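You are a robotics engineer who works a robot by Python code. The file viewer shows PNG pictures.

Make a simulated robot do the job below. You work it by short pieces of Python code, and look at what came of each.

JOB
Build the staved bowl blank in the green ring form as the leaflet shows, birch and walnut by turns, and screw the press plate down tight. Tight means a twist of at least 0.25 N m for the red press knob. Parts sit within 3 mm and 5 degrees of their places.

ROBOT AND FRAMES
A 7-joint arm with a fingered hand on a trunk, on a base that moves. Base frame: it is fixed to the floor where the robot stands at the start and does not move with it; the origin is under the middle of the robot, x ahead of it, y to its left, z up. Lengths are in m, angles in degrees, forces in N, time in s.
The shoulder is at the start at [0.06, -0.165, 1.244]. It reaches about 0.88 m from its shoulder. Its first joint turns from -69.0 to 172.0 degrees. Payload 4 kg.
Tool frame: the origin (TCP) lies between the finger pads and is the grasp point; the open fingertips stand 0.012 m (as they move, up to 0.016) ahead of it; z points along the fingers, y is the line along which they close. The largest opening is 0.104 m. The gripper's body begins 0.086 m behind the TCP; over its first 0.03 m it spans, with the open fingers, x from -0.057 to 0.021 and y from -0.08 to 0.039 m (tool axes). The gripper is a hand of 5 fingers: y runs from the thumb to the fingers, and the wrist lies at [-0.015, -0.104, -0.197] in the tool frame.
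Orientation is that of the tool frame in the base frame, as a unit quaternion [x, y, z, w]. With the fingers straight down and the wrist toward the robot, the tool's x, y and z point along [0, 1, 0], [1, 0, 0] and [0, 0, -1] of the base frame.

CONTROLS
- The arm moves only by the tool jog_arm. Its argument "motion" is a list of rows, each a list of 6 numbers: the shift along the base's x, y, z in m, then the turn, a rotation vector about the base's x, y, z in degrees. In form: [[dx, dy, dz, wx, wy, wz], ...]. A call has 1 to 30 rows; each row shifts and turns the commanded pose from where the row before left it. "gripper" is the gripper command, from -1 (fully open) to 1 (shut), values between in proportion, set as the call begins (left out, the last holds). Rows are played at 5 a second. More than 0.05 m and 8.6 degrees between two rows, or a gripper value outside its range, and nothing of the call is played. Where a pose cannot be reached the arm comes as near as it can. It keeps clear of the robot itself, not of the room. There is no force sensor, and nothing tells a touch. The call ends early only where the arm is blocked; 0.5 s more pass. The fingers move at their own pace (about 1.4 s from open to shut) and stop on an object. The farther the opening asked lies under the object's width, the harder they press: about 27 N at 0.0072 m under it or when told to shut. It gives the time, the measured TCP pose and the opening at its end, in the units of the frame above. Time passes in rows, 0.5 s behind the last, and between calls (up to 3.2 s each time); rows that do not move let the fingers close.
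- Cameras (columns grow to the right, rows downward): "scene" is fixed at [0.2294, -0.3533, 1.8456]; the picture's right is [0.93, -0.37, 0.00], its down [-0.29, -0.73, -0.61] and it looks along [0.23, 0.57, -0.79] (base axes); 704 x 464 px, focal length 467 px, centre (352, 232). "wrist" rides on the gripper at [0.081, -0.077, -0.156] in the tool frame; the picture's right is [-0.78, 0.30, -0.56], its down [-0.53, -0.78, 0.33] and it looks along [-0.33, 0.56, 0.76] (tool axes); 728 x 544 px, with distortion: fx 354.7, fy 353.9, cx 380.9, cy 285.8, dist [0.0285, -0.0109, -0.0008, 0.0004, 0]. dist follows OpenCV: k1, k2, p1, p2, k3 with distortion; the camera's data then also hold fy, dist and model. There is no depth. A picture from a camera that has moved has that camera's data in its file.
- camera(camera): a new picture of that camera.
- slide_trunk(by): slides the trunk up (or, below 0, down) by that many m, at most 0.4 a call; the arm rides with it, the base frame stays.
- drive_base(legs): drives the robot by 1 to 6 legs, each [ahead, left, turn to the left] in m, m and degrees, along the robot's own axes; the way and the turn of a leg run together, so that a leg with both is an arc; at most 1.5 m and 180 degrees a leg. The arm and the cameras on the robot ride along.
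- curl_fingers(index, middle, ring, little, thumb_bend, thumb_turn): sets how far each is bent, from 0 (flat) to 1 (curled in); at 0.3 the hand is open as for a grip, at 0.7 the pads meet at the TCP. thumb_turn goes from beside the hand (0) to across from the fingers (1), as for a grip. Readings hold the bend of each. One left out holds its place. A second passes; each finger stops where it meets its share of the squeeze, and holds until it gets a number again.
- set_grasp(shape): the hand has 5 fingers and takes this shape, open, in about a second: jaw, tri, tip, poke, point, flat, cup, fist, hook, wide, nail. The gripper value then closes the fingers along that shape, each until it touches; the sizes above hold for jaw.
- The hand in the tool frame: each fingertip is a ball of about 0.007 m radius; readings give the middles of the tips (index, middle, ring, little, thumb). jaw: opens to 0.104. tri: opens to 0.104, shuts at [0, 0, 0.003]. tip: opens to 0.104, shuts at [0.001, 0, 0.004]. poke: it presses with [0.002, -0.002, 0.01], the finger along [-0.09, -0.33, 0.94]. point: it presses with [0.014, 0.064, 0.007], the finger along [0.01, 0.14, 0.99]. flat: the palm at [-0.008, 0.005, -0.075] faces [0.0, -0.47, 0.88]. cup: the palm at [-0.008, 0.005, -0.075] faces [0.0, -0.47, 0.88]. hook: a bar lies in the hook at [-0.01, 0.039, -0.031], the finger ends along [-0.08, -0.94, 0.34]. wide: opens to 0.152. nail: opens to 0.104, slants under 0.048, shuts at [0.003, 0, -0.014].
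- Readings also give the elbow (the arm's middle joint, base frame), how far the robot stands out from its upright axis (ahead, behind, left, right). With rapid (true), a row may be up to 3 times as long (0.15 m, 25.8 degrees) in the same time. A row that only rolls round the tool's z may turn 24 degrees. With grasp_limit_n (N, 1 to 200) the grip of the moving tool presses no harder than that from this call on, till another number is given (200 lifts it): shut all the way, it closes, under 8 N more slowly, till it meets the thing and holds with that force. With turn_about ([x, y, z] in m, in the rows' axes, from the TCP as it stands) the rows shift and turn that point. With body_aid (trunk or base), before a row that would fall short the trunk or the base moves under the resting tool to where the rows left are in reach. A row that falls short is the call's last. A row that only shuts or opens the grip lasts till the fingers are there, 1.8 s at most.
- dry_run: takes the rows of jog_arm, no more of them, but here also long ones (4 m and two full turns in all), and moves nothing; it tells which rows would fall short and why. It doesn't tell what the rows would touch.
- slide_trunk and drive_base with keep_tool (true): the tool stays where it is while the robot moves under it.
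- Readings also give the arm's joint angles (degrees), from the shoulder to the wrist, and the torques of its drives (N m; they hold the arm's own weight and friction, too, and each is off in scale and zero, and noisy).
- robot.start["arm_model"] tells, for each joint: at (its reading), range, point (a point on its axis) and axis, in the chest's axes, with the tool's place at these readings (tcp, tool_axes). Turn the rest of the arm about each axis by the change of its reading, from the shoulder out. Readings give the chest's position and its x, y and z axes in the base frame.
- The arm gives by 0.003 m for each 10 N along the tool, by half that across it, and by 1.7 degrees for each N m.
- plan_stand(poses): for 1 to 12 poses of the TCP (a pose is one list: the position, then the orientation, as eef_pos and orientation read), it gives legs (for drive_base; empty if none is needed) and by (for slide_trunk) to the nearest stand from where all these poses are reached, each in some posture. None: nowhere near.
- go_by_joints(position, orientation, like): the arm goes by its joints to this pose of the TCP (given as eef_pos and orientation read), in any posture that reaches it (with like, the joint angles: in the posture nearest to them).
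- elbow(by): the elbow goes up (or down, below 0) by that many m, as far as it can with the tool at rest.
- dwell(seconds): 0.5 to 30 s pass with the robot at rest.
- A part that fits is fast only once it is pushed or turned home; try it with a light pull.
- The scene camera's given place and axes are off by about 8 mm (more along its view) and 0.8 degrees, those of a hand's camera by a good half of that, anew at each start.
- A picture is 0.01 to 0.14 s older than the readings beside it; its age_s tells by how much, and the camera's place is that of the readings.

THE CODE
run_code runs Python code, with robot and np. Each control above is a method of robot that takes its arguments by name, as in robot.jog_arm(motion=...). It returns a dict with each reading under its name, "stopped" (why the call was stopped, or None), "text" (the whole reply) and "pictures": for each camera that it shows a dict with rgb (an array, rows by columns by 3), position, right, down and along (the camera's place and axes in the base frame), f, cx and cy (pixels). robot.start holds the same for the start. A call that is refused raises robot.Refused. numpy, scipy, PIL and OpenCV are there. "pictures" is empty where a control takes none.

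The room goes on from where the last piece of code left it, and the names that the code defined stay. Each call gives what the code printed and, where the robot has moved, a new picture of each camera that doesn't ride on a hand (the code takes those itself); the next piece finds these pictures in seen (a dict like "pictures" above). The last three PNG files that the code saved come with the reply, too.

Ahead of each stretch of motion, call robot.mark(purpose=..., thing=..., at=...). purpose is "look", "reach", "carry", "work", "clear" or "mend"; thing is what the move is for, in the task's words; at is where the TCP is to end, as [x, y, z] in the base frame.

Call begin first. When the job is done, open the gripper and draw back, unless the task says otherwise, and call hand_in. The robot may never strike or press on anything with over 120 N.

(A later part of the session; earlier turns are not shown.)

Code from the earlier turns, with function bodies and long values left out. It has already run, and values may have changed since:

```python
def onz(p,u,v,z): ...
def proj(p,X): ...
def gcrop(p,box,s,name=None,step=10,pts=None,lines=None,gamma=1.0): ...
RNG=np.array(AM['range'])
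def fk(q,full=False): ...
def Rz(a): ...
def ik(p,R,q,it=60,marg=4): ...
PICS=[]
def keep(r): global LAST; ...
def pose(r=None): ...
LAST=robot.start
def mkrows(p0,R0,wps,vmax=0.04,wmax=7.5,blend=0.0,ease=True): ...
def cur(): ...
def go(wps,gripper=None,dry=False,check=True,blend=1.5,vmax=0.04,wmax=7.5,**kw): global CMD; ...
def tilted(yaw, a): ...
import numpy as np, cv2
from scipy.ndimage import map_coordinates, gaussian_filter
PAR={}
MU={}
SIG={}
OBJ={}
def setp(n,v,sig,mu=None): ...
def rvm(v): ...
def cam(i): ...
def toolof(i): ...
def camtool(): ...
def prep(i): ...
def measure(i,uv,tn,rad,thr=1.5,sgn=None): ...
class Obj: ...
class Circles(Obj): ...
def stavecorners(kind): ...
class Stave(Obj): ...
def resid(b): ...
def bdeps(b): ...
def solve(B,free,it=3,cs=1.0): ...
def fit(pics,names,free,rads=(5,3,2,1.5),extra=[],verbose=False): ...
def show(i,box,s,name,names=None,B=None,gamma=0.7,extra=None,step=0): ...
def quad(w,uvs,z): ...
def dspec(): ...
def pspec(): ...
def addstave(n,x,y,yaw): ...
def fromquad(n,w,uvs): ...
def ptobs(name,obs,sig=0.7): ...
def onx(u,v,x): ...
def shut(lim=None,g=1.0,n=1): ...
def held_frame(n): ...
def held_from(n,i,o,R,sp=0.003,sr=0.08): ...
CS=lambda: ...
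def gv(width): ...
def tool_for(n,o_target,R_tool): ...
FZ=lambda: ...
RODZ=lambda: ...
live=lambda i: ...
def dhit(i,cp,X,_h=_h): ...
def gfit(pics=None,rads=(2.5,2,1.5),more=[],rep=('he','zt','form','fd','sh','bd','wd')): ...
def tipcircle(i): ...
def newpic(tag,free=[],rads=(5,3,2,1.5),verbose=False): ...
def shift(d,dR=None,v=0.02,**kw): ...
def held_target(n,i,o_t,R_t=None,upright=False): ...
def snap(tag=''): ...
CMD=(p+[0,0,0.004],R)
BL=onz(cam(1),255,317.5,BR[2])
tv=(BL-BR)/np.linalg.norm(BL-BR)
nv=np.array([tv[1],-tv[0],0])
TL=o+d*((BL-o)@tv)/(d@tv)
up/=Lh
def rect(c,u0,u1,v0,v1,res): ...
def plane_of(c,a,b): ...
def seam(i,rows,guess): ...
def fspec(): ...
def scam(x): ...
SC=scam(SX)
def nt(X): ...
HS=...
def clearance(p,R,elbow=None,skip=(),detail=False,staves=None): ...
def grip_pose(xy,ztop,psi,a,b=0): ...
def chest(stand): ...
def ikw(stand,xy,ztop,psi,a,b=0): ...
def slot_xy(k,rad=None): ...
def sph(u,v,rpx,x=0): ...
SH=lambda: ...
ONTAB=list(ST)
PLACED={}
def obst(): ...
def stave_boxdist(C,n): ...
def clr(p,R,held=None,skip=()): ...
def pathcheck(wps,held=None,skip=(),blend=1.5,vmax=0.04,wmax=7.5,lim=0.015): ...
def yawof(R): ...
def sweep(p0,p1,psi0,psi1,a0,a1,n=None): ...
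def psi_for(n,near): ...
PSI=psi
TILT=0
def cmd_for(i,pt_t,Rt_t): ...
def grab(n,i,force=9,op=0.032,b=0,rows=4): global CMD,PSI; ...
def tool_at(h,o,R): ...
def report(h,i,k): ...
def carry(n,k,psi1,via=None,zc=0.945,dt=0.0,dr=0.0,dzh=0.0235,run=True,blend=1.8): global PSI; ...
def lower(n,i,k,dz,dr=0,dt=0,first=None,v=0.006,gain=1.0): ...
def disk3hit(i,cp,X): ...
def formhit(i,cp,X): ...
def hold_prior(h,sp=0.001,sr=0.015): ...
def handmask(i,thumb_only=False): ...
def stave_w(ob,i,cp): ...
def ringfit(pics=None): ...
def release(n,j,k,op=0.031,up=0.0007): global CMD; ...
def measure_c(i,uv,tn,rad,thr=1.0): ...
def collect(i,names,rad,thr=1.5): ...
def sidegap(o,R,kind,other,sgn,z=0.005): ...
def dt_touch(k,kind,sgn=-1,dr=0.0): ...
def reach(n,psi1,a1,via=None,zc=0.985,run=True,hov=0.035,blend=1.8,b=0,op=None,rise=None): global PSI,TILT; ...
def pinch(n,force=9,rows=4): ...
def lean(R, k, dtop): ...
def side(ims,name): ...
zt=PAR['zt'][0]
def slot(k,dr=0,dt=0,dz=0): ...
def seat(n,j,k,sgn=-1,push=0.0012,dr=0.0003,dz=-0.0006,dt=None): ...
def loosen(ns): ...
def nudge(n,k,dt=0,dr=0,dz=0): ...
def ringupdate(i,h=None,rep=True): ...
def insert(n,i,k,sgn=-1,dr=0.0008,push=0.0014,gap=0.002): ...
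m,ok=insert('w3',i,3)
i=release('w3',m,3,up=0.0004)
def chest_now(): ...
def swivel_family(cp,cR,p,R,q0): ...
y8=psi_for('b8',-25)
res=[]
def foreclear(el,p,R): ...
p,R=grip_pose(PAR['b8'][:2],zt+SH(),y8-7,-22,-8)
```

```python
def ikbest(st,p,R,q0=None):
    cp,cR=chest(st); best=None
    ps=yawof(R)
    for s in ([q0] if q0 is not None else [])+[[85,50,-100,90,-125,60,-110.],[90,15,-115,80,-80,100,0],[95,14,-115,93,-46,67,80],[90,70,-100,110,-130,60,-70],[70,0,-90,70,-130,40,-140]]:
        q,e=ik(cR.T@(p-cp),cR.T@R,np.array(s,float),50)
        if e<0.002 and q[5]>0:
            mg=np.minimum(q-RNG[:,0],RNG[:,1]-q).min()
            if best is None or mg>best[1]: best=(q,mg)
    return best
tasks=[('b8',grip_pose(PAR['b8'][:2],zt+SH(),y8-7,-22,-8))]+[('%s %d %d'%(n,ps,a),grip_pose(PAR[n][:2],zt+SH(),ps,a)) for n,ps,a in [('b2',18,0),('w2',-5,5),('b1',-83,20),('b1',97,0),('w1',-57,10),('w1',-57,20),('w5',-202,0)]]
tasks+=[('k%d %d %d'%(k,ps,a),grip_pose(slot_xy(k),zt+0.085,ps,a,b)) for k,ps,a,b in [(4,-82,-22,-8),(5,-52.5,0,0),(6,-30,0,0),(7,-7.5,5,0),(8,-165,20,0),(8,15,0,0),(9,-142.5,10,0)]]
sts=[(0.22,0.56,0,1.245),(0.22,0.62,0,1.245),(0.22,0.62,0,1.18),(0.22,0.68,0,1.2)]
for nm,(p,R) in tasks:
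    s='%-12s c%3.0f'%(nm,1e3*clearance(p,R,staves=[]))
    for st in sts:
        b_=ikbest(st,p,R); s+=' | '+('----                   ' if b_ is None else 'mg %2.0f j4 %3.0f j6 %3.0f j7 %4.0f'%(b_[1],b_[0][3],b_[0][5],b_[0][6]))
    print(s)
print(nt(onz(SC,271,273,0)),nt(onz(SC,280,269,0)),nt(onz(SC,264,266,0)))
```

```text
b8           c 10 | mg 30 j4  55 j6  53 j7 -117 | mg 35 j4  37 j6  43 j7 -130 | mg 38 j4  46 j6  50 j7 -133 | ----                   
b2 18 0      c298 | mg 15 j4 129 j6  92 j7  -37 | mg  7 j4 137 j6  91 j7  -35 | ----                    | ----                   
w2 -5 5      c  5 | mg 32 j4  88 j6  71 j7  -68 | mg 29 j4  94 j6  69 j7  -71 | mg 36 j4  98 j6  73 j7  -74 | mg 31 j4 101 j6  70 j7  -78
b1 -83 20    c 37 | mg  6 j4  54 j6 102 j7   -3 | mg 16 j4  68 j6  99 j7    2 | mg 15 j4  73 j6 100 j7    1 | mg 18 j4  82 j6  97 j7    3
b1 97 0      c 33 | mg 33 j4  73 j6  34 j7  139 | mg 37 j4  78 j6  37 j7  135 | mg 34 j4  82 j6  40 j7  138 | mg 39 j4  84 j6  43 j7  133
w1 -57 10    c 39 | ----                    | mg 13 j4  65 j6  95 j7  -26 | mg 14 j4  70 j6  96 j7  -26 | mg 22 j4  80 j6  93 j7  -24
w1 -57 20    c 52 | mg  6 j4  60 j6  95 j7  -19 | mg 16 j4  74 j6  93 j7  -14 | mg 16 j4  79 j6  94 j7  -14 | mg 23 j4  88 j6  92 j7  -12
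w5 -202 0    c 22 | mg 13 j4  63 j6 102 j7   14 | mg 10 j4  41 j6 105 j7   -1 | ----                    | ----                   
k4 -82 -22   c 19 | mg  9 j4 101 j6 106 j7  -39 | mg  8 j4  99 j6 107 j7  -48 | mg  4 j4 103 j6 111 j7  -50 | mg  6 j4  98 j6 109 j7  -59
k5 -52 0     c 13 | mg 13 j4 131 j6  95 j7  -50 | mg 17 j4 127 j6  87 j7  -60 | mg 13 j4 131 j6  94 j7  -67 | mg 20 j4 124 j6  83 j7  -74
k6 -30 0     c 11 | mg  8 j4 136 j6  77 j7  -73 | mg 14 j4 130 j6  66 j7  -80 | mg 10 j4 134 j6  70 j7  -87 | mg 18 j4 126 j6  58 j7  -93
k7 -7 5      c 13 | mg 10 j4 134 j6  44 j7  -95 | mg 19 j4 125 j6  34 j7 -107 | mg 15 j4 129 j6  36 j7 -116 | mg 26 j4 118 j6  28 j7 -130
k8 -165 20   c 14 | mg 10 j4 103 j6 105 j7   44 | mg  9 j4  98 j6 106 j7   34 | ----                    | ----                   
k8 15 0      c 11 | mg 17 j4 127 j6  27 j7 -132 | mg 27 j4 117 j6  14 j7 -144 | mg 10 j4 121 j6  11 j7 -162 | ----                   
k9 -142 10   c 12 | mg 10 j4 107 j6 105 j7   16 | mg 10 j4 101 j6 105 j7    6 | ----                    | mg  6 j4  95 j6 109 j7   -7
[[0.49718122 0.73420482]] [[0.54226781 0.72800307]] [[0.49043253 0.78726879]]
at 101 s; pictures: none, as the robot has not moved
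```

```python
i=reach('w5',-202,-5,via=[(0.49,0.36,0.99),(0.46,0.22,0.99)])
if i is not None:
    j=grab('w5',i); k=pinch('w5')
    a=show(k,(270,250,470,450),3.5,None)
    i=carry('w5',5,-52.5,via=[(0.45,0.20),(0.46,0.35)],dt=0,dr=0.0002)
    if i is not None: side([a,show(i,(200,200,480,460),3.2,None)],'a.png')
```

```text
path 20 rows; reach True  {'pb3': (np.float64(1.1), 0), 'pw3': (np.float64(5.9), 0)}
rows 20 at [0.4996 0.1216 0.9358] err mm [-0.2  1.6  0.4] deg [ 0.2  -0.07 -0.01] w 0.032 q [100.8, 74.0, -122.6, 90.5, -55.4, 88.7, 45.0]
pic 48 hover w5 [0.4996 0.1216 0.9358]
48 w5 72 / 74 med 0.12 | 
w5 moved [-0.   0.  -0.7]
rows 5 at [0.5017 0.1206 0.8996] err mm [ 0.3  1.5 -0.7] deg [0.37 0.17 0.28] w 0.0323 q [95.7, 71.8, -123.1, 87.6, -54.9, 84.2, 42.2]
pic 49 at w5 [0.5017 0.1206 0.8996]
grip error mm (tool) [ 1.3 -0.6 -0.6] [-0.0001, 0.023, 0.004] [0.0006, -0.0236, 0.003]
t 109.4 w 0.0154 tips [0.0007, 0.0125, 0.0033] [0.0005, -0.0169, 0.0034] bend [0.66, 0.98, 1.0, 1.0, 0.63, 1.0]
pic 50 pinch w5 [0.5017 0.1206 0.8996]
50 hw5 63 / 64 med 0.17 | 
moved mm [-0.69  0.61 -0.04] deg [0.1  1.31 1.12]
path 29 rows; reach True  {'rod': (np.float64(10.6), 28), 'h-ring': (np.float64(5.3), 28)}
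rows 29 at [0.5259 0.3764 0.941 ] err mm [0.1 0.7 0.1] deg [-0.09  0.03  0.14] w 0.0147 q [102.4, 25.6, -123.8, 109.3, -102.5, 93.6, -30.4]
pic 51 over slot 5 [0.5259 0.3764 0.941 ]
51 form 159 / 167 med 0.20 | 51 b6 78 / 78 med 0.15 | 51 b7 77 / 78 med 0.23 | 51 w6 30 / 30 med 0.30 | 51 w7 39 / 39 med 0.22 | 51 disk3 60 / 63 med 0.45 | 51 b8 66 / 71 med 0.18 | 51 w8 78 / 78 med 0.31 | 51 pb4 34 / 34 med 0.61 | 51 pw4 26 / 29 med 0.65 | 51 pb3 46 / 46 med 0.68 | 51 pw3 39 / 46 med 0.50 | 51 hw5 62 / 63 med 0.19 | 
hw5 slot 5: foot rad 0.47 tan 1.86 z 24.70 | top rad -0.08 tan 1.33 | yaw 1.39
in hand change [ -0.9   0.1   0.    6.1  -6.3 -20.8]
at 116 s; pictures: scene, a.png
```

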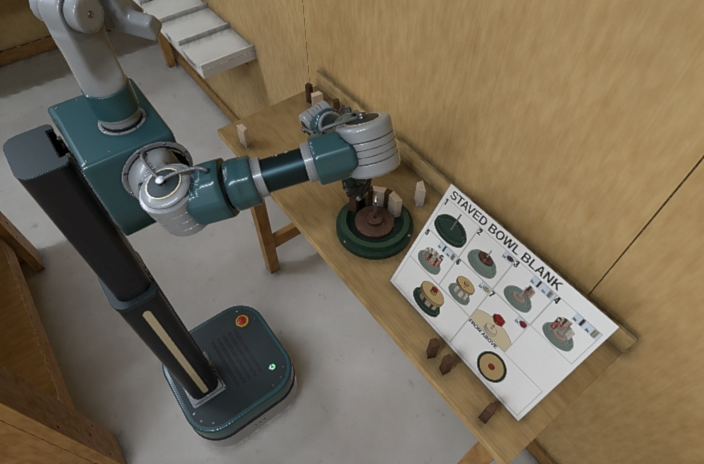

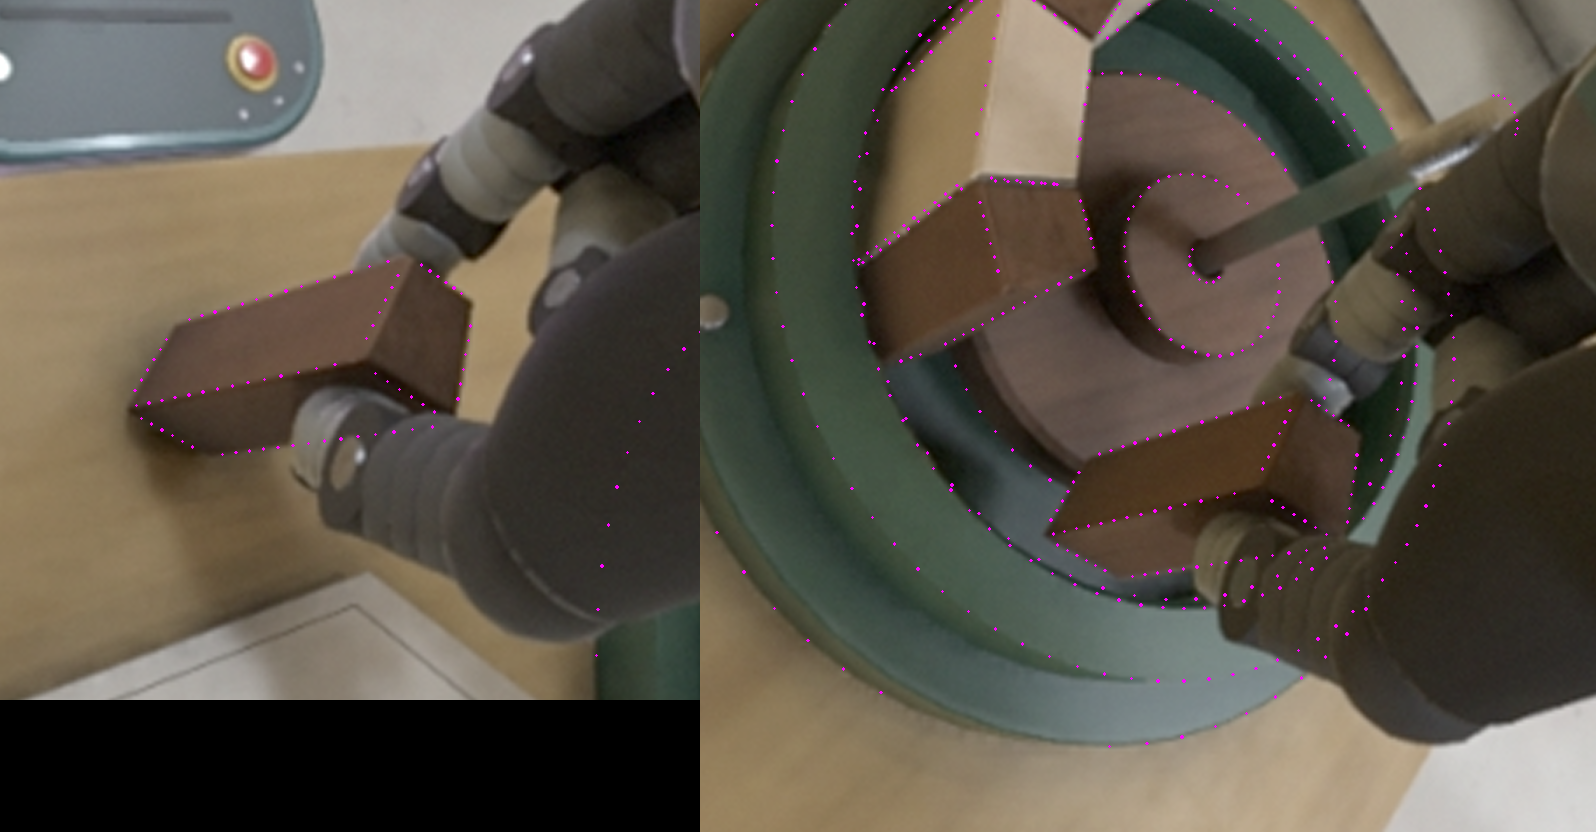

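```python
def gapsof(h,m,k):
    o,R=OBJ[h].frame(m); return {s:[round(sidegap(o,R,OBJ[h].kind,PLACED[(k+s)%16],s,z)[0]*1e3,1) for z in (0.005,0.06)] for s in (-1,1) if (k+s)%16 in PLACED}
def setdown(n,i,k,dr=0.0007,dt=0.0,side_=0.0,upd=True):
    """from the hover over the rim to the floor; side_: tangential offset kept while going down"""
    h='h'+n
    if upd: ringupdate(i,h); report(h,i,k); hold_prior(h)
    t0=LAST['joint torques'][0]
    wps=[(*held_target(h,i,*slot(k,min(dr,0.0005),dt+side_,0.021)),0.002),(*held_target(h,i,*slot(k,min(dr,0.0005),dt+side_,0.004)),0.006),(*held_target(h,i,*slot(k,dr,dt,0.001)),0.0018),(*held_target(h,i,*slot(k,dr,dt,-0.0005)),0.0018)]
    r=go(wps,check=False,blend=1.0)
    near=[PLACED[q] for q in PLACED if min((q-k)%16,(k-q)%16)<=1]; loosen(near)
    m,sd,B=newpic('down %d'%k,[h]+near,rads=(3,2,1.5,1.5)); e=report(h,m,k)
    for q,nn in PLACED.items():
        if nn in near: report(nn,m,q)
    print('in hand change',((PAR[h]-MU[h])*1e3).round(1),'dtq %.1f'%(r['joint torques'][0]-t0),'gaps',gapsof(h,m,k))
    good=e[2]<1.3 and abs(e[1]-dt*1e3)<1.1 and np.abs(PAR[h]-MU[h])[3:].max()<0.04
    return m,good
m,good=setdown('w5',i,5)
if good: i=release('w5',m,5,up=0.0004); ringupdate(i)
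show(len(PICS)-1,(200,200,480,460),4,'a.png',names=[])
```

```text
ring (rad,tan,yaw): 0:(0.9,-2.4,1.0) 1:(1.5,-2.8,-0.6) 2:(1.4,-3.1,0.3) 3:(1.2,-3.1,0.3) disk [-1.2  0.3]
hw5 slot 5: foot rad 0.47 tan 1.82 z 24.87 | top rad -0.13 tan 1.26 | yaw 1.40
rows 9 at [0.5255 0.3776 0.9155] err mm [-0.9  0.5 -0. ] deg [-0.06  0.44  0.35] w 0.016 q [99.4, 24.2, -124.8, 107.3, -104.2, 92.6, -28.1]
pic 52 down 5 [0.5255 0.3776 0.9155]
hw5 slot 5: foot rad 1.44 tan 0.74 z 0.13 | top rad 1.23 tan 0.91 | yaw -0.27
in hand change [0.3 0.3 0.  2.  5.7 7.9] dtq -0.7 gaps {}
pic 53 let go 5 [0.5254 0.3775 0.915 ]
pw5 slot 5: foot rad 1.65 tan 0.77 z 0.01 | top rad 1.67 tan 0.83 | yaw -1.14
w 0.0319
ring (rad,tan,yaw): 0:(0.9,-2.5,1.3) 1:(1.5,-2.8,-0.4) 2:(1.3,-3.3,0.7) 3:(1.1,-3.2,-0.5) 5:(1.6,0.8,-2.0) disk [-1.3  0.2]
at 119 s; pictures: scene, a.png
```

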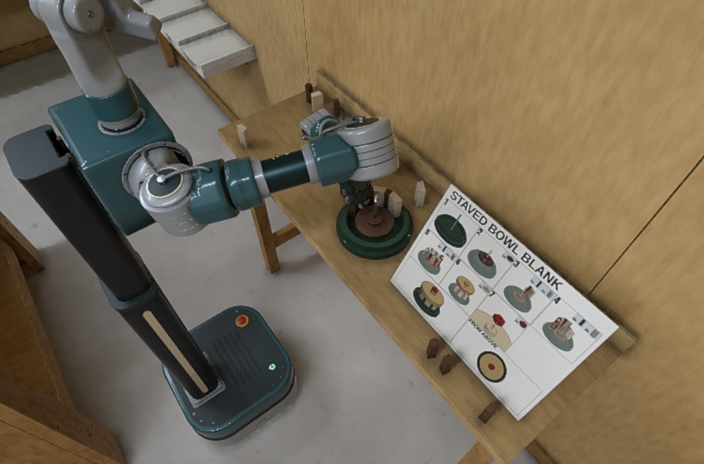

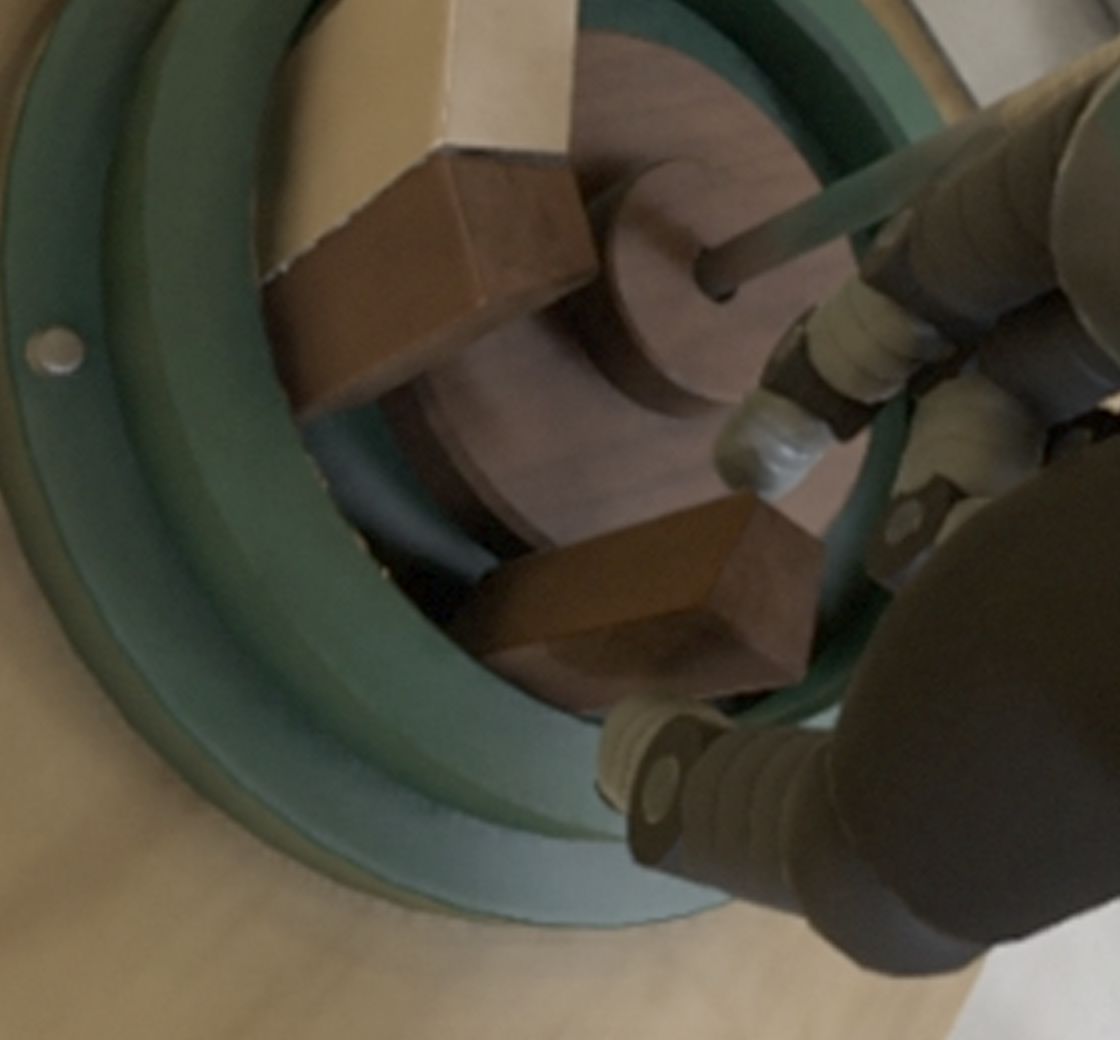

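```python
def rebase(r):
    global CMD
    CMD=None
rb=np.array(LAST['robot x, y, heading']); tgtb=0.205*nv+0.60*tv; d=Rz(-rb[2])[:2,:2]@(tgtb[:2]-rb[:2]); print(rb,d)
psi=psi_for('b2',18); g,Rg=grip_pose(PAR['b2'][:2],zt+SH(),psi,0); pre=g+[0,0,0.06]-np.r_[tgtb[:2]-rb[:2],0]
p,R=cur()
wps=[(p+[0,0,0.025],R,0.02),(p+[0,0,0.065],R,0.035)]+sweep(p+[0,0,0.065],pre,PSI,psi,TILT,0)
ok,c=pathcheck(wps,blend=1.8)
if ok:
    robot.mark(purpose='reach',thing='birch stave',at=g.tolist())
    r=go(wps,check=False,blend=1.8); PSI=psi;TILT=0
    off=CMD[0]-pose()[0]
    r=keep(robot.drive_base(legs=[[float(d[0]),float(d[1]),0]])); CMD=None; print(r['text'])
    i,sd,B=newpic('hover b2',[],verbose=True)
    show(i,(0,0,728,544),1.9,'a.png')
```

```text
[ 0.0325  0.3749 14.8   ] [0.07887299 0.24547622]
path 14 rows; reach True  {'rod': (np.float64(11.5), 0), 'pw5': (np.float64(1.6), 0)}
rows 14 at [0.3077 0.527  0.9597] err mm [-1.3  1.4 -0.7] deg [ 0.09 -0.07 -0.18] w 0.0319 q [103.7, -0.9, -118.5, 138.3, -127.5, 89.5, -37.3]
t: 125.6
eef_pos: [0.3205, 0.7785, 0.9601]
orientation: [0.588, 0.809, 0.001, 0.0]
gripper_width: 0.0319
shape: tip
bend: [0.57, 0.93, 0.95, 0.96, 0.57, 1.0]
fingertips: [[0.0008, 0.0231, 0.0045], [-0.0086, -0.0032, -0.0467], [-0.0248, -0.0066, -0.0553], [-0.0364, -0.0085, -0.0615], [-0.0001, -0.0241, 0.0023]]
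joint angles: [103.7, -0.9, -118.5, 138.2, -127.5, 89.5, -37.3]
joint torques: [12.72, 0.12, 5.39, 1.06, -0.48, 0.85, -0.05]
elbow: [0.4648, 0.5906, 1.3183]
trunk travel left (down, up): [-0.741, 0.169]
robot x, y, heading: [0.0486, 0.6279, 14.8]
stands out: [0.471, 0.24, 0.24, 0.24]
chest position: [0.0515, 0.6284, 1.2456]
chest axes: [[0.9662, 0.258, -0.0023], [-0.258, 0.9662, 0.0005], [0.0023, 0.0001, 1.0]]
pic 54 hover b2 [0.3205 0.7785 0.9601]
54 b1 58 / 58 med 0.43 | 54 w1 78 / 78 med 0.20 | 54 w2 58 / 58 med 0.13 | 54 b2 74 / 75 med 0.47 |
at 126 s; pictures: scene, a.png
```

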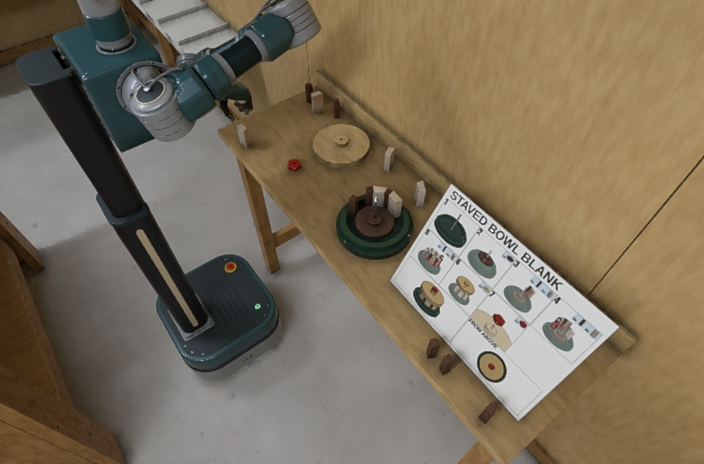

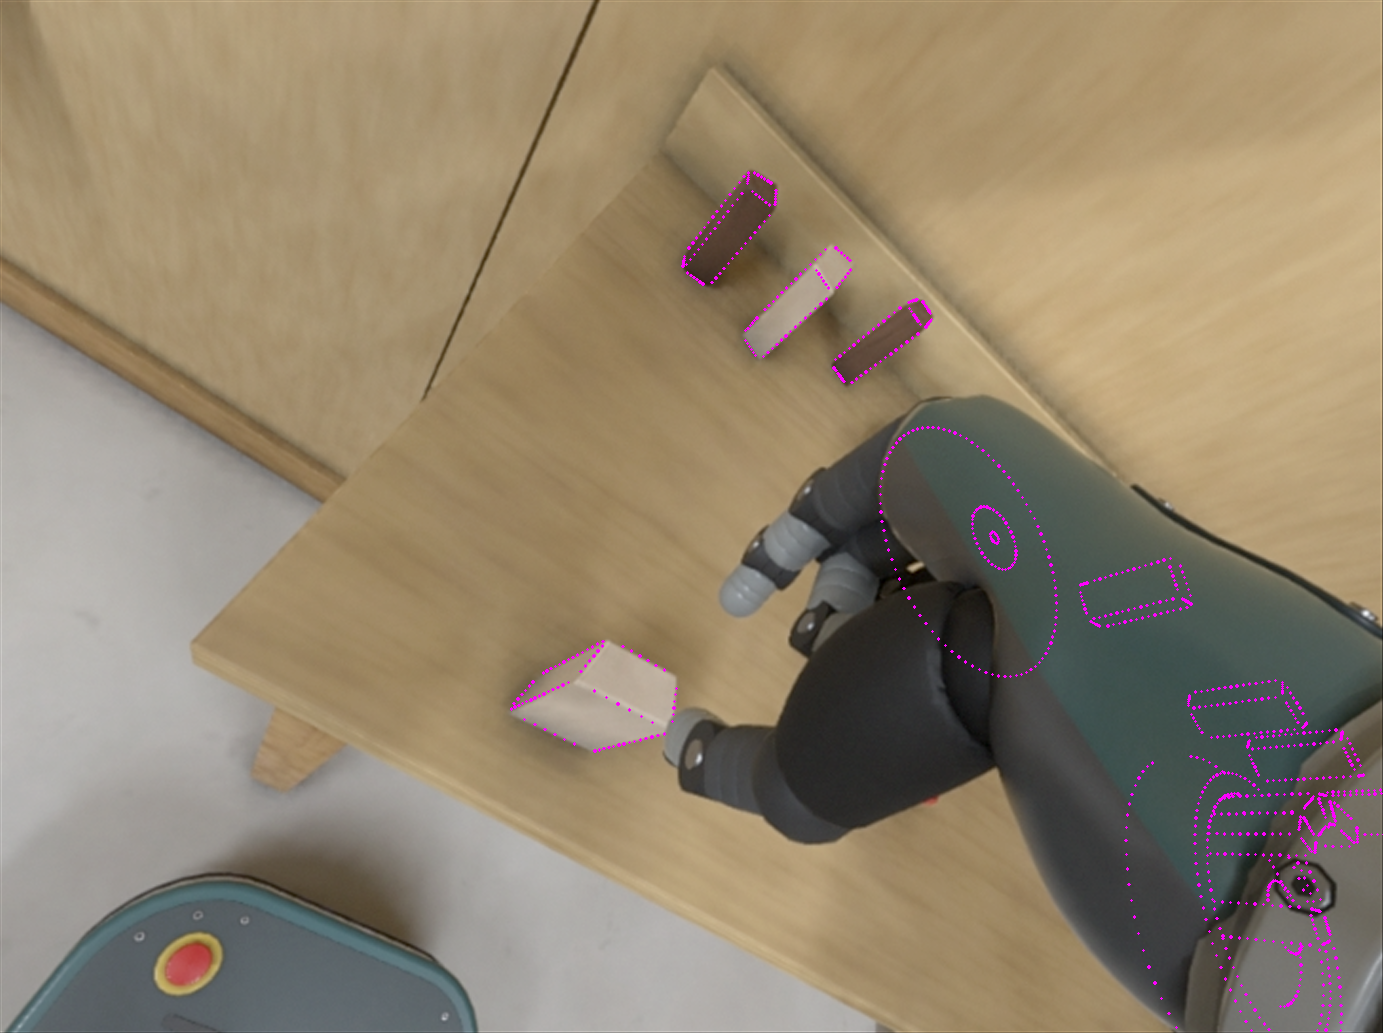

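```python
PAR['c54'][:]=0
sd,B=fit([54],['b2','w1','w2','b1'],['b2','c54'],rads=(4,3,2,1.5),verbose=True); print(PAR['b2'],np.degrees(PAR['b2'][2]),PAR['c54']*1e3)
j=grab('b2',54); k=pinch('b2')
a=show(k,(270,250,470,450),3.5,None)
gap=dt_touch(4,'b',-1,0.0005),dt_touch(4,'b',1,0.0005); print('free range of dt',gap)
i=carry('b2',4,-75,via=[(0.47,0.55)],dt=np.mean(gap),dr=0.0005,zc=0.945,dzh=0.0735)
if i is not None: side([a,show(i,(200,200,480,500),3.2,None)],'a.png')
```

```text
54 b2 75 / 75 med 0.17 | 54 w1 78 / 78 med 0.24 | 54 w2 58 / 58 med 0.17 | 54 b1 58 / 58 med 0.40 | 
[0.32120827 0.78154981 3.48941223] 199.92859383013197 [ 0.96024944 -1.40811048 -0.79939786 -0.3610688   1.10382587 -1.66696448]
rows 7 at [0.3207 0.7812 0.8984] err mm [ 0.5 -0.9 -1.6] deg [ 0.04 -0.05 -0.07] w 0.0319 q [91.6, -0.4, -124.2, 133.5, -139.7, 92.5, -40.8]
pic 55 at b2 [0.3207 0.7812 0.8984]
grip error mm (tool) [-0.3  0.2 -1.3] [0.0008, 0.0231, 0.0045] [-0.0001, -0.0241, 0.0023]
t 129.5 w 0.0142 tips [0.0005, 0.0113, 0.0048] [-0.0002, -0.0166, 0.0029] bend [0.65, 1.0, 1.0, 1.0, 0.64, 1.0]
pic 56 pinch b2 [0.3204 0.7813 0.8984]
56 hb2 56 / 56 med 0.24 | 
moved mm [-0.7   0.3  -0.04] deg [ 0.83 -0.    1.1 ]
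free range of dt (np.float64(-0.003455701730866402), np.float64(0.0012249052734462887))
path 20 rows; reach False would fall short: row 8, 9 (row 8: joint 4 at its end (1 is at the shoulder); short by 0.037 m and 7.0 degrees; another posture of the arm reaches the last pose; with body_aid the robot looks for a place from which the rows are in reach)
fingertips at the last pose, as now bent (base frame): [[0.555, 0.376, 0.986], [0.544, 0.389, 1.047], [0.527, 0.388, 1.054], [0.516, 0.387, 1.06], [0.548, 0.403, 0.987]] {'h-pw3': (np.float64(6.3), 19), 'h-pw5': (np.float64(6.4), 19)}
at 129 s; pictures: scene
```

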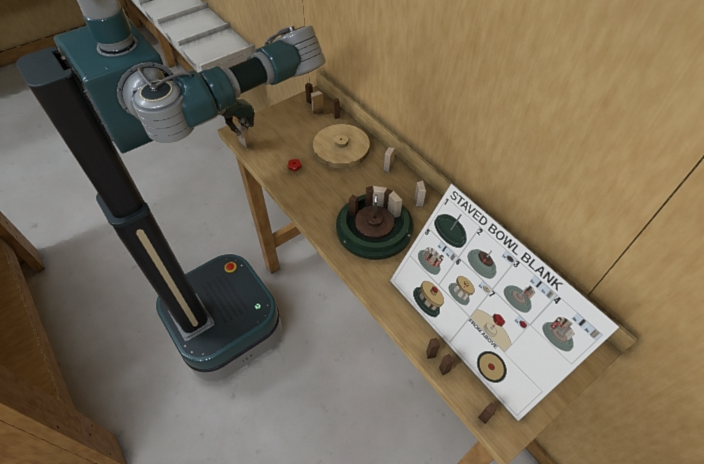

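```python
i=carry('b2',4,-75,via=[(0.47,0.69)],dt=np.mean(gap),dr=0.0005,zc=0.945,dzh=0.0735)
if i is not None: side([a,show(i,(200,200,480,500),3.2,None)],'a.png')
```

```text
path 20 rows; reach True  {'h-pw3': (np.float64(6.3), 19), 'h-pw5': (np.float64(6.4), 19)}
rows 20 at [0.5504 0.3883 0.99  ] err mm [ 0.   0.5 -0.5] deg [-0.02  0.   -0.15] w 0.0146 q [107.4, 67.9, -121.6, 119.3, -113.7, 103.6, -37.5]
pic 57 over slot 4 [0.5504 0.3883 0.99  ]
57 form 184 / 188 med 0.13 | 57 b6 75 / 78 med 0.16 | 57 b7 77 / 78 med 0.20 | 57 w6 78 / 78 med 0.49 | 57 w7 65 / 65 med 0.33 | 57 disk3 58 / 59 med 0.57 | 57 b8 58 / 64 med 0.25 | 57 w8 78 / 78 med 0.25 | 57 pb4 28 / 29 med 0.58 | 57 pw4 46 / 46 med 0.48 | 57 pb3 31 / 31 med 0.15 | 57 pw3 46 / 46 med 0.29 | 57 pw5 12 / 16 med 0.53 | 57 hb2 56 / 56 med 0.27 | 
hb2 slot 4: foot rad 1.32 tan -1.39 z 73.78 | top rad -0.08 tan -1.21 | yaw -0.93
in hand change [ 0.8 -0.5 -0.  21.8  2.3 -4.7]
at 135 s; pictures: scene, a.png
```

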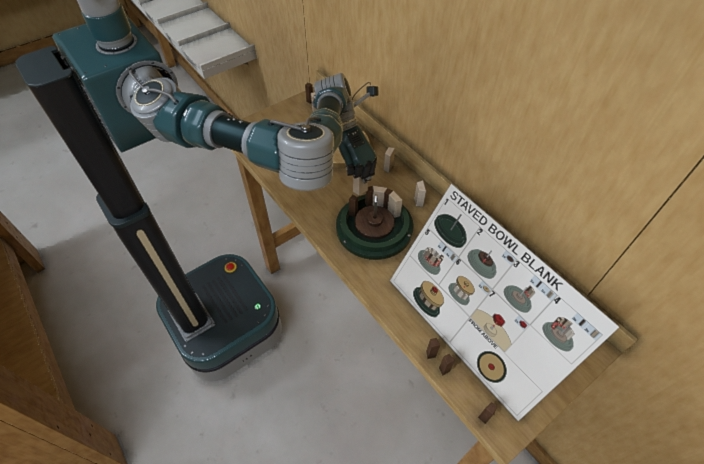

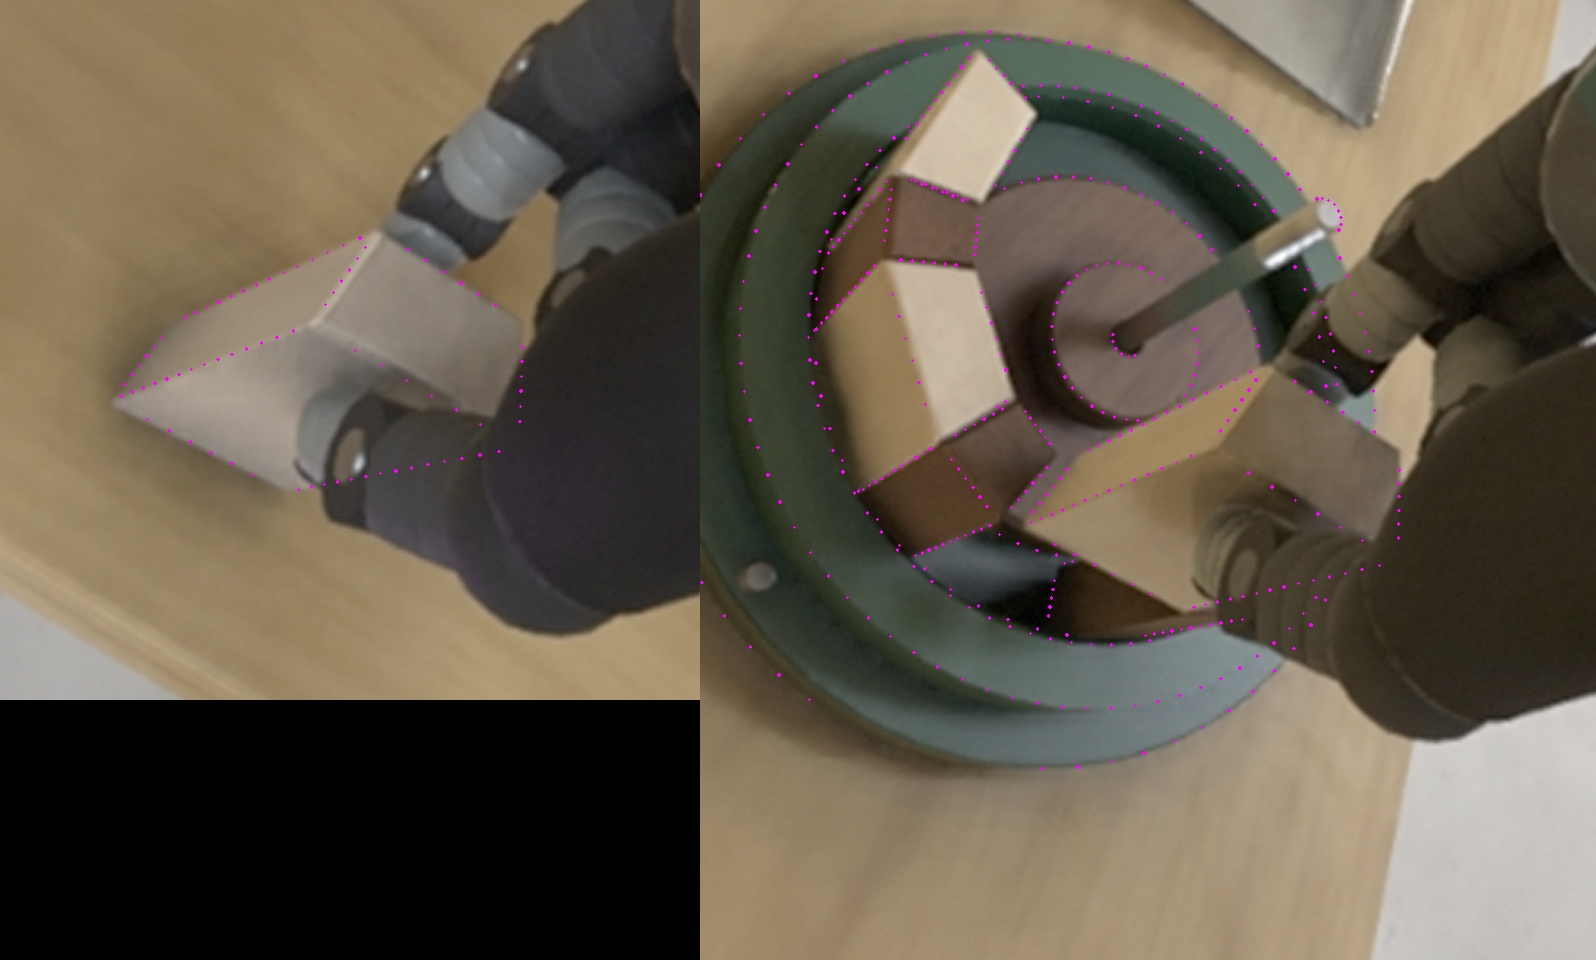

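```python
def between(n,i,k,dr=0.0012,dt=None,dzh=0.0235):
    h='h'+n; ringupdate(i,h); report(h,i,k); hold_prior(h)
    g=dt_touch(k,n[0],-1,dr),dt_touch(k,n[0],1,dr); print('free range mm',np.round(np.array(g)*1e3,2)); dt=np.mean(g) if dt is None else dt
    wps=[(*held_target(h,i,*slot(k,dr,dt,0.0705)),0.002),(*held_target(h,i,*slot(k,dr,dt,0.060)),0.005),(*held_target(h,i,*slot(k,0.0007,dt,dzh)),0.009)]
    r=go(wps,check=False,blend=1.0)
    j,sd,B=newpic('rim %d'%k,[h]); report(h,j,k); print('in hand change',((PAR[h]-MU[h])*1e3).round(1),'gaps',gapsof(h,j,k))
    return j,np.abs(PAR[h]-MU[h])[3:].max()<0.035
j,good=between('b2',i,4)
if good:
    m,good=setdown('b2',j,4,dr=0.0007,dt=0.0,side_=-0.001)
    if good: i=release('b2',m,4,up=0.0004); ringupdate(i)
show(len(PICS)-1,(200,200,480,460),4,'a.png',names=[])
```

```text
ring (rad,tan,yaw): 0:(1.2,-2.5,0.5) 1:(1.0,-3.3,-0.0) 2:(1.4,-3.1,0.7) 3:(1.2,-3.4,0.0) 5:(2.0,0.8,-2.2) disk [-1.5  0.4]
hb2 slot 4: foot rad 1.33 tan -1.36 z 73.66 | top rad -0.05 tan -1.19 | yaw -0.90
free range mm [-3.75  1.34]
rows 9 at [0.5515 0.3887 0.9385] err mm [ 1.2  0.4 -1.9] deg [ 0.11  0.16 -0.06] w 0.0143 q [100.4, 65.0, -123.6, 116.4, -117.9, 98.8, -33.6]
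pic 58 rim 4 [0.5515 0.3887 0.9385]
hb2 slot 4: foot rad 0.23 tan -3.15 z 22.65 | top rad 0.49 tan -2.58 | yaw -2.84
in hand change [ 1.1  0.3  0.  -6.4 11.7 34. ] gaps {-1: [np.float64(0.5), np.float64(1.0)], 1: [np.float64(4.4), np.float64(4.0)]}
ring (rad,tan,yaw): 0:(1.3,-2.5,-0.0) 1:(1.0,-3.8,1.3) 2:(1.4,-3.1,0.8) 3:(1.2,-3.3,0.2) 5:(1.8,0.7,-2.2) disk [-1.6  0.2]
hb2 slot 4: foot rad 0.24 tan -3.16 z 22.73 | top rad 0.52 tan -2.63 | yaw -2.83
rows 8 at [0.5481 0.3874 0.9175] err mm [ 0.5 -0.4  0.4] deg [-0.13  0.02 -0.23] w 0.0147 q [100.3, 64.4, -127.2, 116.5, -120.1, 95.3, -33.6]
pic 59 down 4 [0.5481 0.3874 0.9175]
hb2 slot 4: foot rad -0.37 tan 0.74 z 1.01 | top rad -0.37 tan 1.12 | yaw -1.22
pw3 slot 3: foot rad 1.19 tan -3.35 z 0.01 | top rad 1.16 tan -3.40 | yaw -3.09
pw5 slot 5: foot rad 1.85 tan 0.71 z 0.00 | top rad 1.85 tan 0.71 | yaw -1.58
in hand change [-0.1 -0.1  0.   4.3  2.3 15.5] dtq -0.2 gaps {-1: [np.float64(4.1), np.float64(4.4)], 1: [np.float64(0.3), np.float64(0.0)]}
pic 60 let go 4 [0.5485 0.3876 0.9178]
pw3 slot 3: foot rad 1.16 tan -3.40 z 0.03 | top rad 1.11 tan -3.50 | yaw -2.89
pw5 slot 5: foot rad 1.85 tan 0.71 z 0.00 | top rad 1.85 tan 0.71 | yaw -1.58
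pb2 slot 4: foot rad -0.09 tan 0.76 z -0.08 | top rad -0.10 tan 0.80 | yaw -1.86
w 0.0311
ring (rad,tan,yaw): 0:(1.4,-2.6,0.0) 1:(0.9,-3.9,1.7) 2:(1.4,-3.1,0.8) 3:(1.1,-3.4,0.3) 4:(-0.1,0.8,-2.7) 5:(1.8,0.7,-2.2) disk [-1.4 -0.5]
at 140 s; pictures: scene, a.png
```

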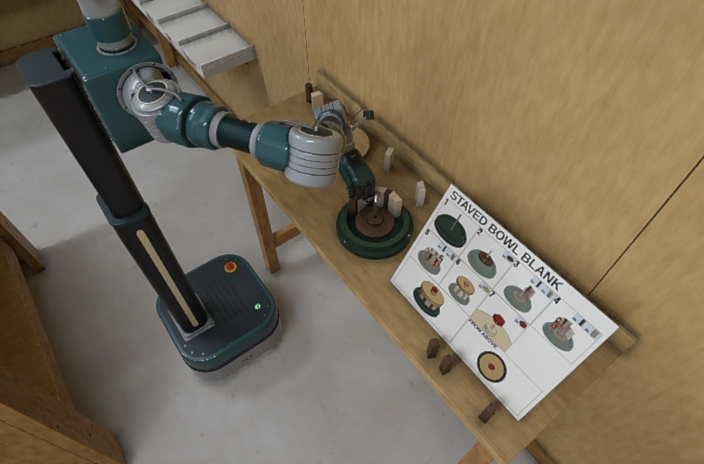

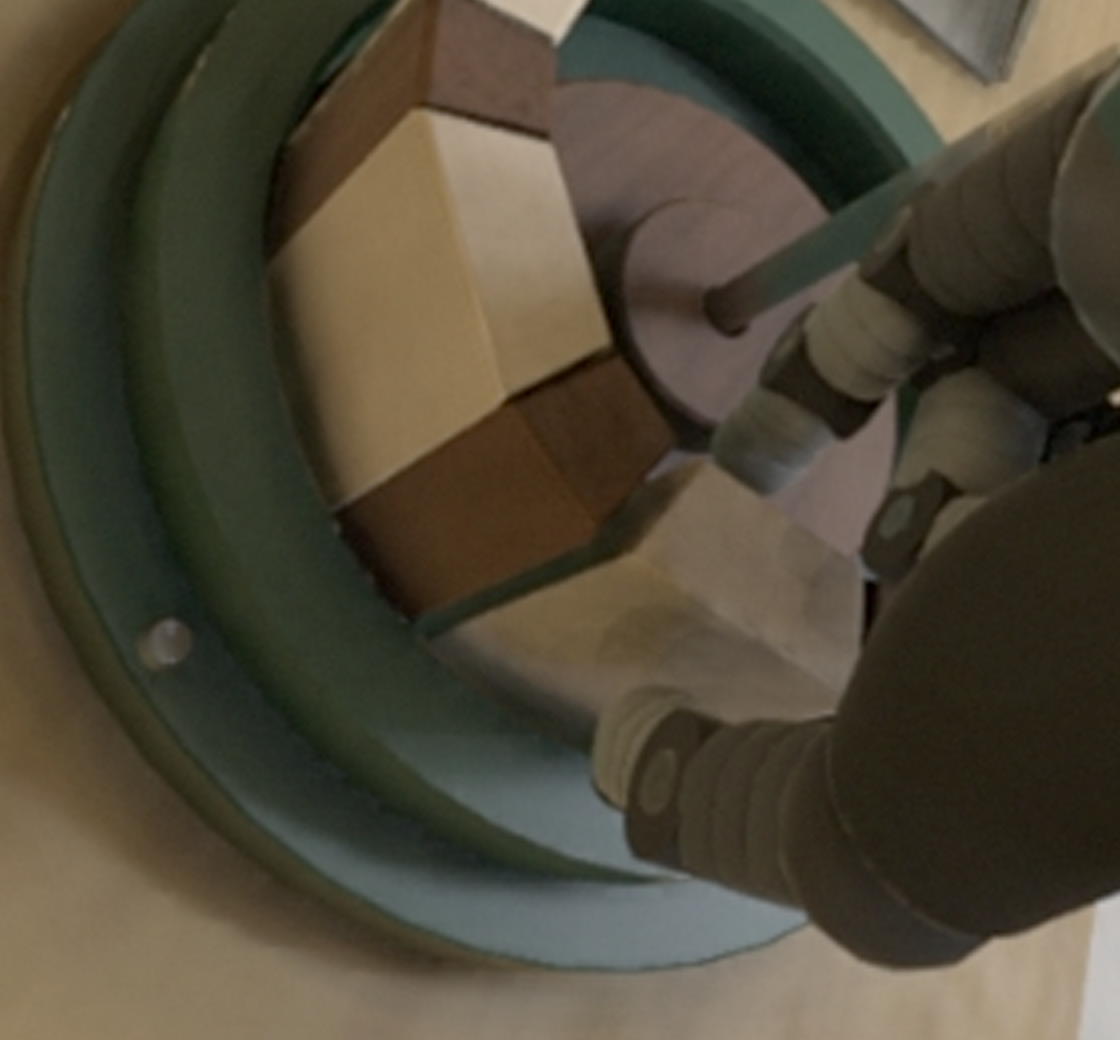

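```python
def wall_img(i,n_,t0,t1,z0,z1,res=0.001):
    T,Z=np.meshgrid(np.arange(t0,t1,res),np.arange(z0,z1,res)); X=n_*nv+T[...,None]*tv+Z[...,None]*np.array([0,0,1.])
    c=cam(i); uv=proj(c,X.reshape(-1,3)).reshape(*T.shape,2).astype(np.float32)
    g=cv2.remap(c['rgb'].astype(np.float32).mean(2),uv[...,0],uv[...,1],cv2.INTER_CUBIC,borderValue=np.nan)
    m=cv2.remap(handmask(i).astype(np.float32),uv[...,0],uv[...,1],cv2.INTER_LINEAR,borderValue=1)
    ok=(m==0)&np.isfinite(g); g=np.where(ok,g,np.nanmean(g[ok])); hp=gaussian_filter(g,1.5)-gaussian_filter(g,7); return hp,cv2.erode(ok.astype(np.uint8),np.ones((21,21)))>0
for (i1,i2,t0,t1) in [(2,11,0.05,0.3),(12,18,0.1,0.35),(2,12,0.05,0.3),(3,4,0.55,0.78)]:
    sc=[]
    for n_ in np.arange(0.862,0.90,0.002):
        a,ma=wall_img(i1,n_,t0,t1,0.93,1.08); b,mb=wall_img(i2,n_,t0,t1,0.93,1.08); m_=ma&mb; sc.append((np.corrcoef(a[m_],b[m_])[0,1],n_))
    print(i1,i2,'wall n',np.round(max(sc),3),m_.sum())
vis=[]
for i in range(len(PICS)):
    c=cam(i); 
    if (TL-c['position'])@c['along']>0.05:
        u,v=proj(c,TL)[0]
        if 10<u<718 and 10<v<534 and handmask(i)[int(v),int(u)]==0: vis.append((i,round(u),round(v)))
print(vis)
sel=[x for x in vis if x[0] in (1,11,18,25,33,51,57,55,54,58)][:4] or vis[:4]
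side([gcrop(cam(i),(u-25,v-25,u+25,v+25),7,None) for i,u,v in sel],'a.png'); print(sel)
gcrop(cam(57),(0,0,728,544),2,'b.png',step=0)
```

```text
2 11 wall n [0.956 0.88 ] 25628
12 18 wall n [0.936 0.878] 11615
2 12 wall n [0.952 0.88 ] 28192
3 4 wall n [0.932 0.874] 13256
[(1, 421, 99), (11, 643, 78), (12, 694, 120), (13, 694, 117), (14, 712, 101), (26, 383, 282), (38, 353, 65), (39, 356, 70), (40, 350, 23)]
[(1, 421, 99), (11, 643, 78)]
at 140 s; pictures: a.png, b.png
```

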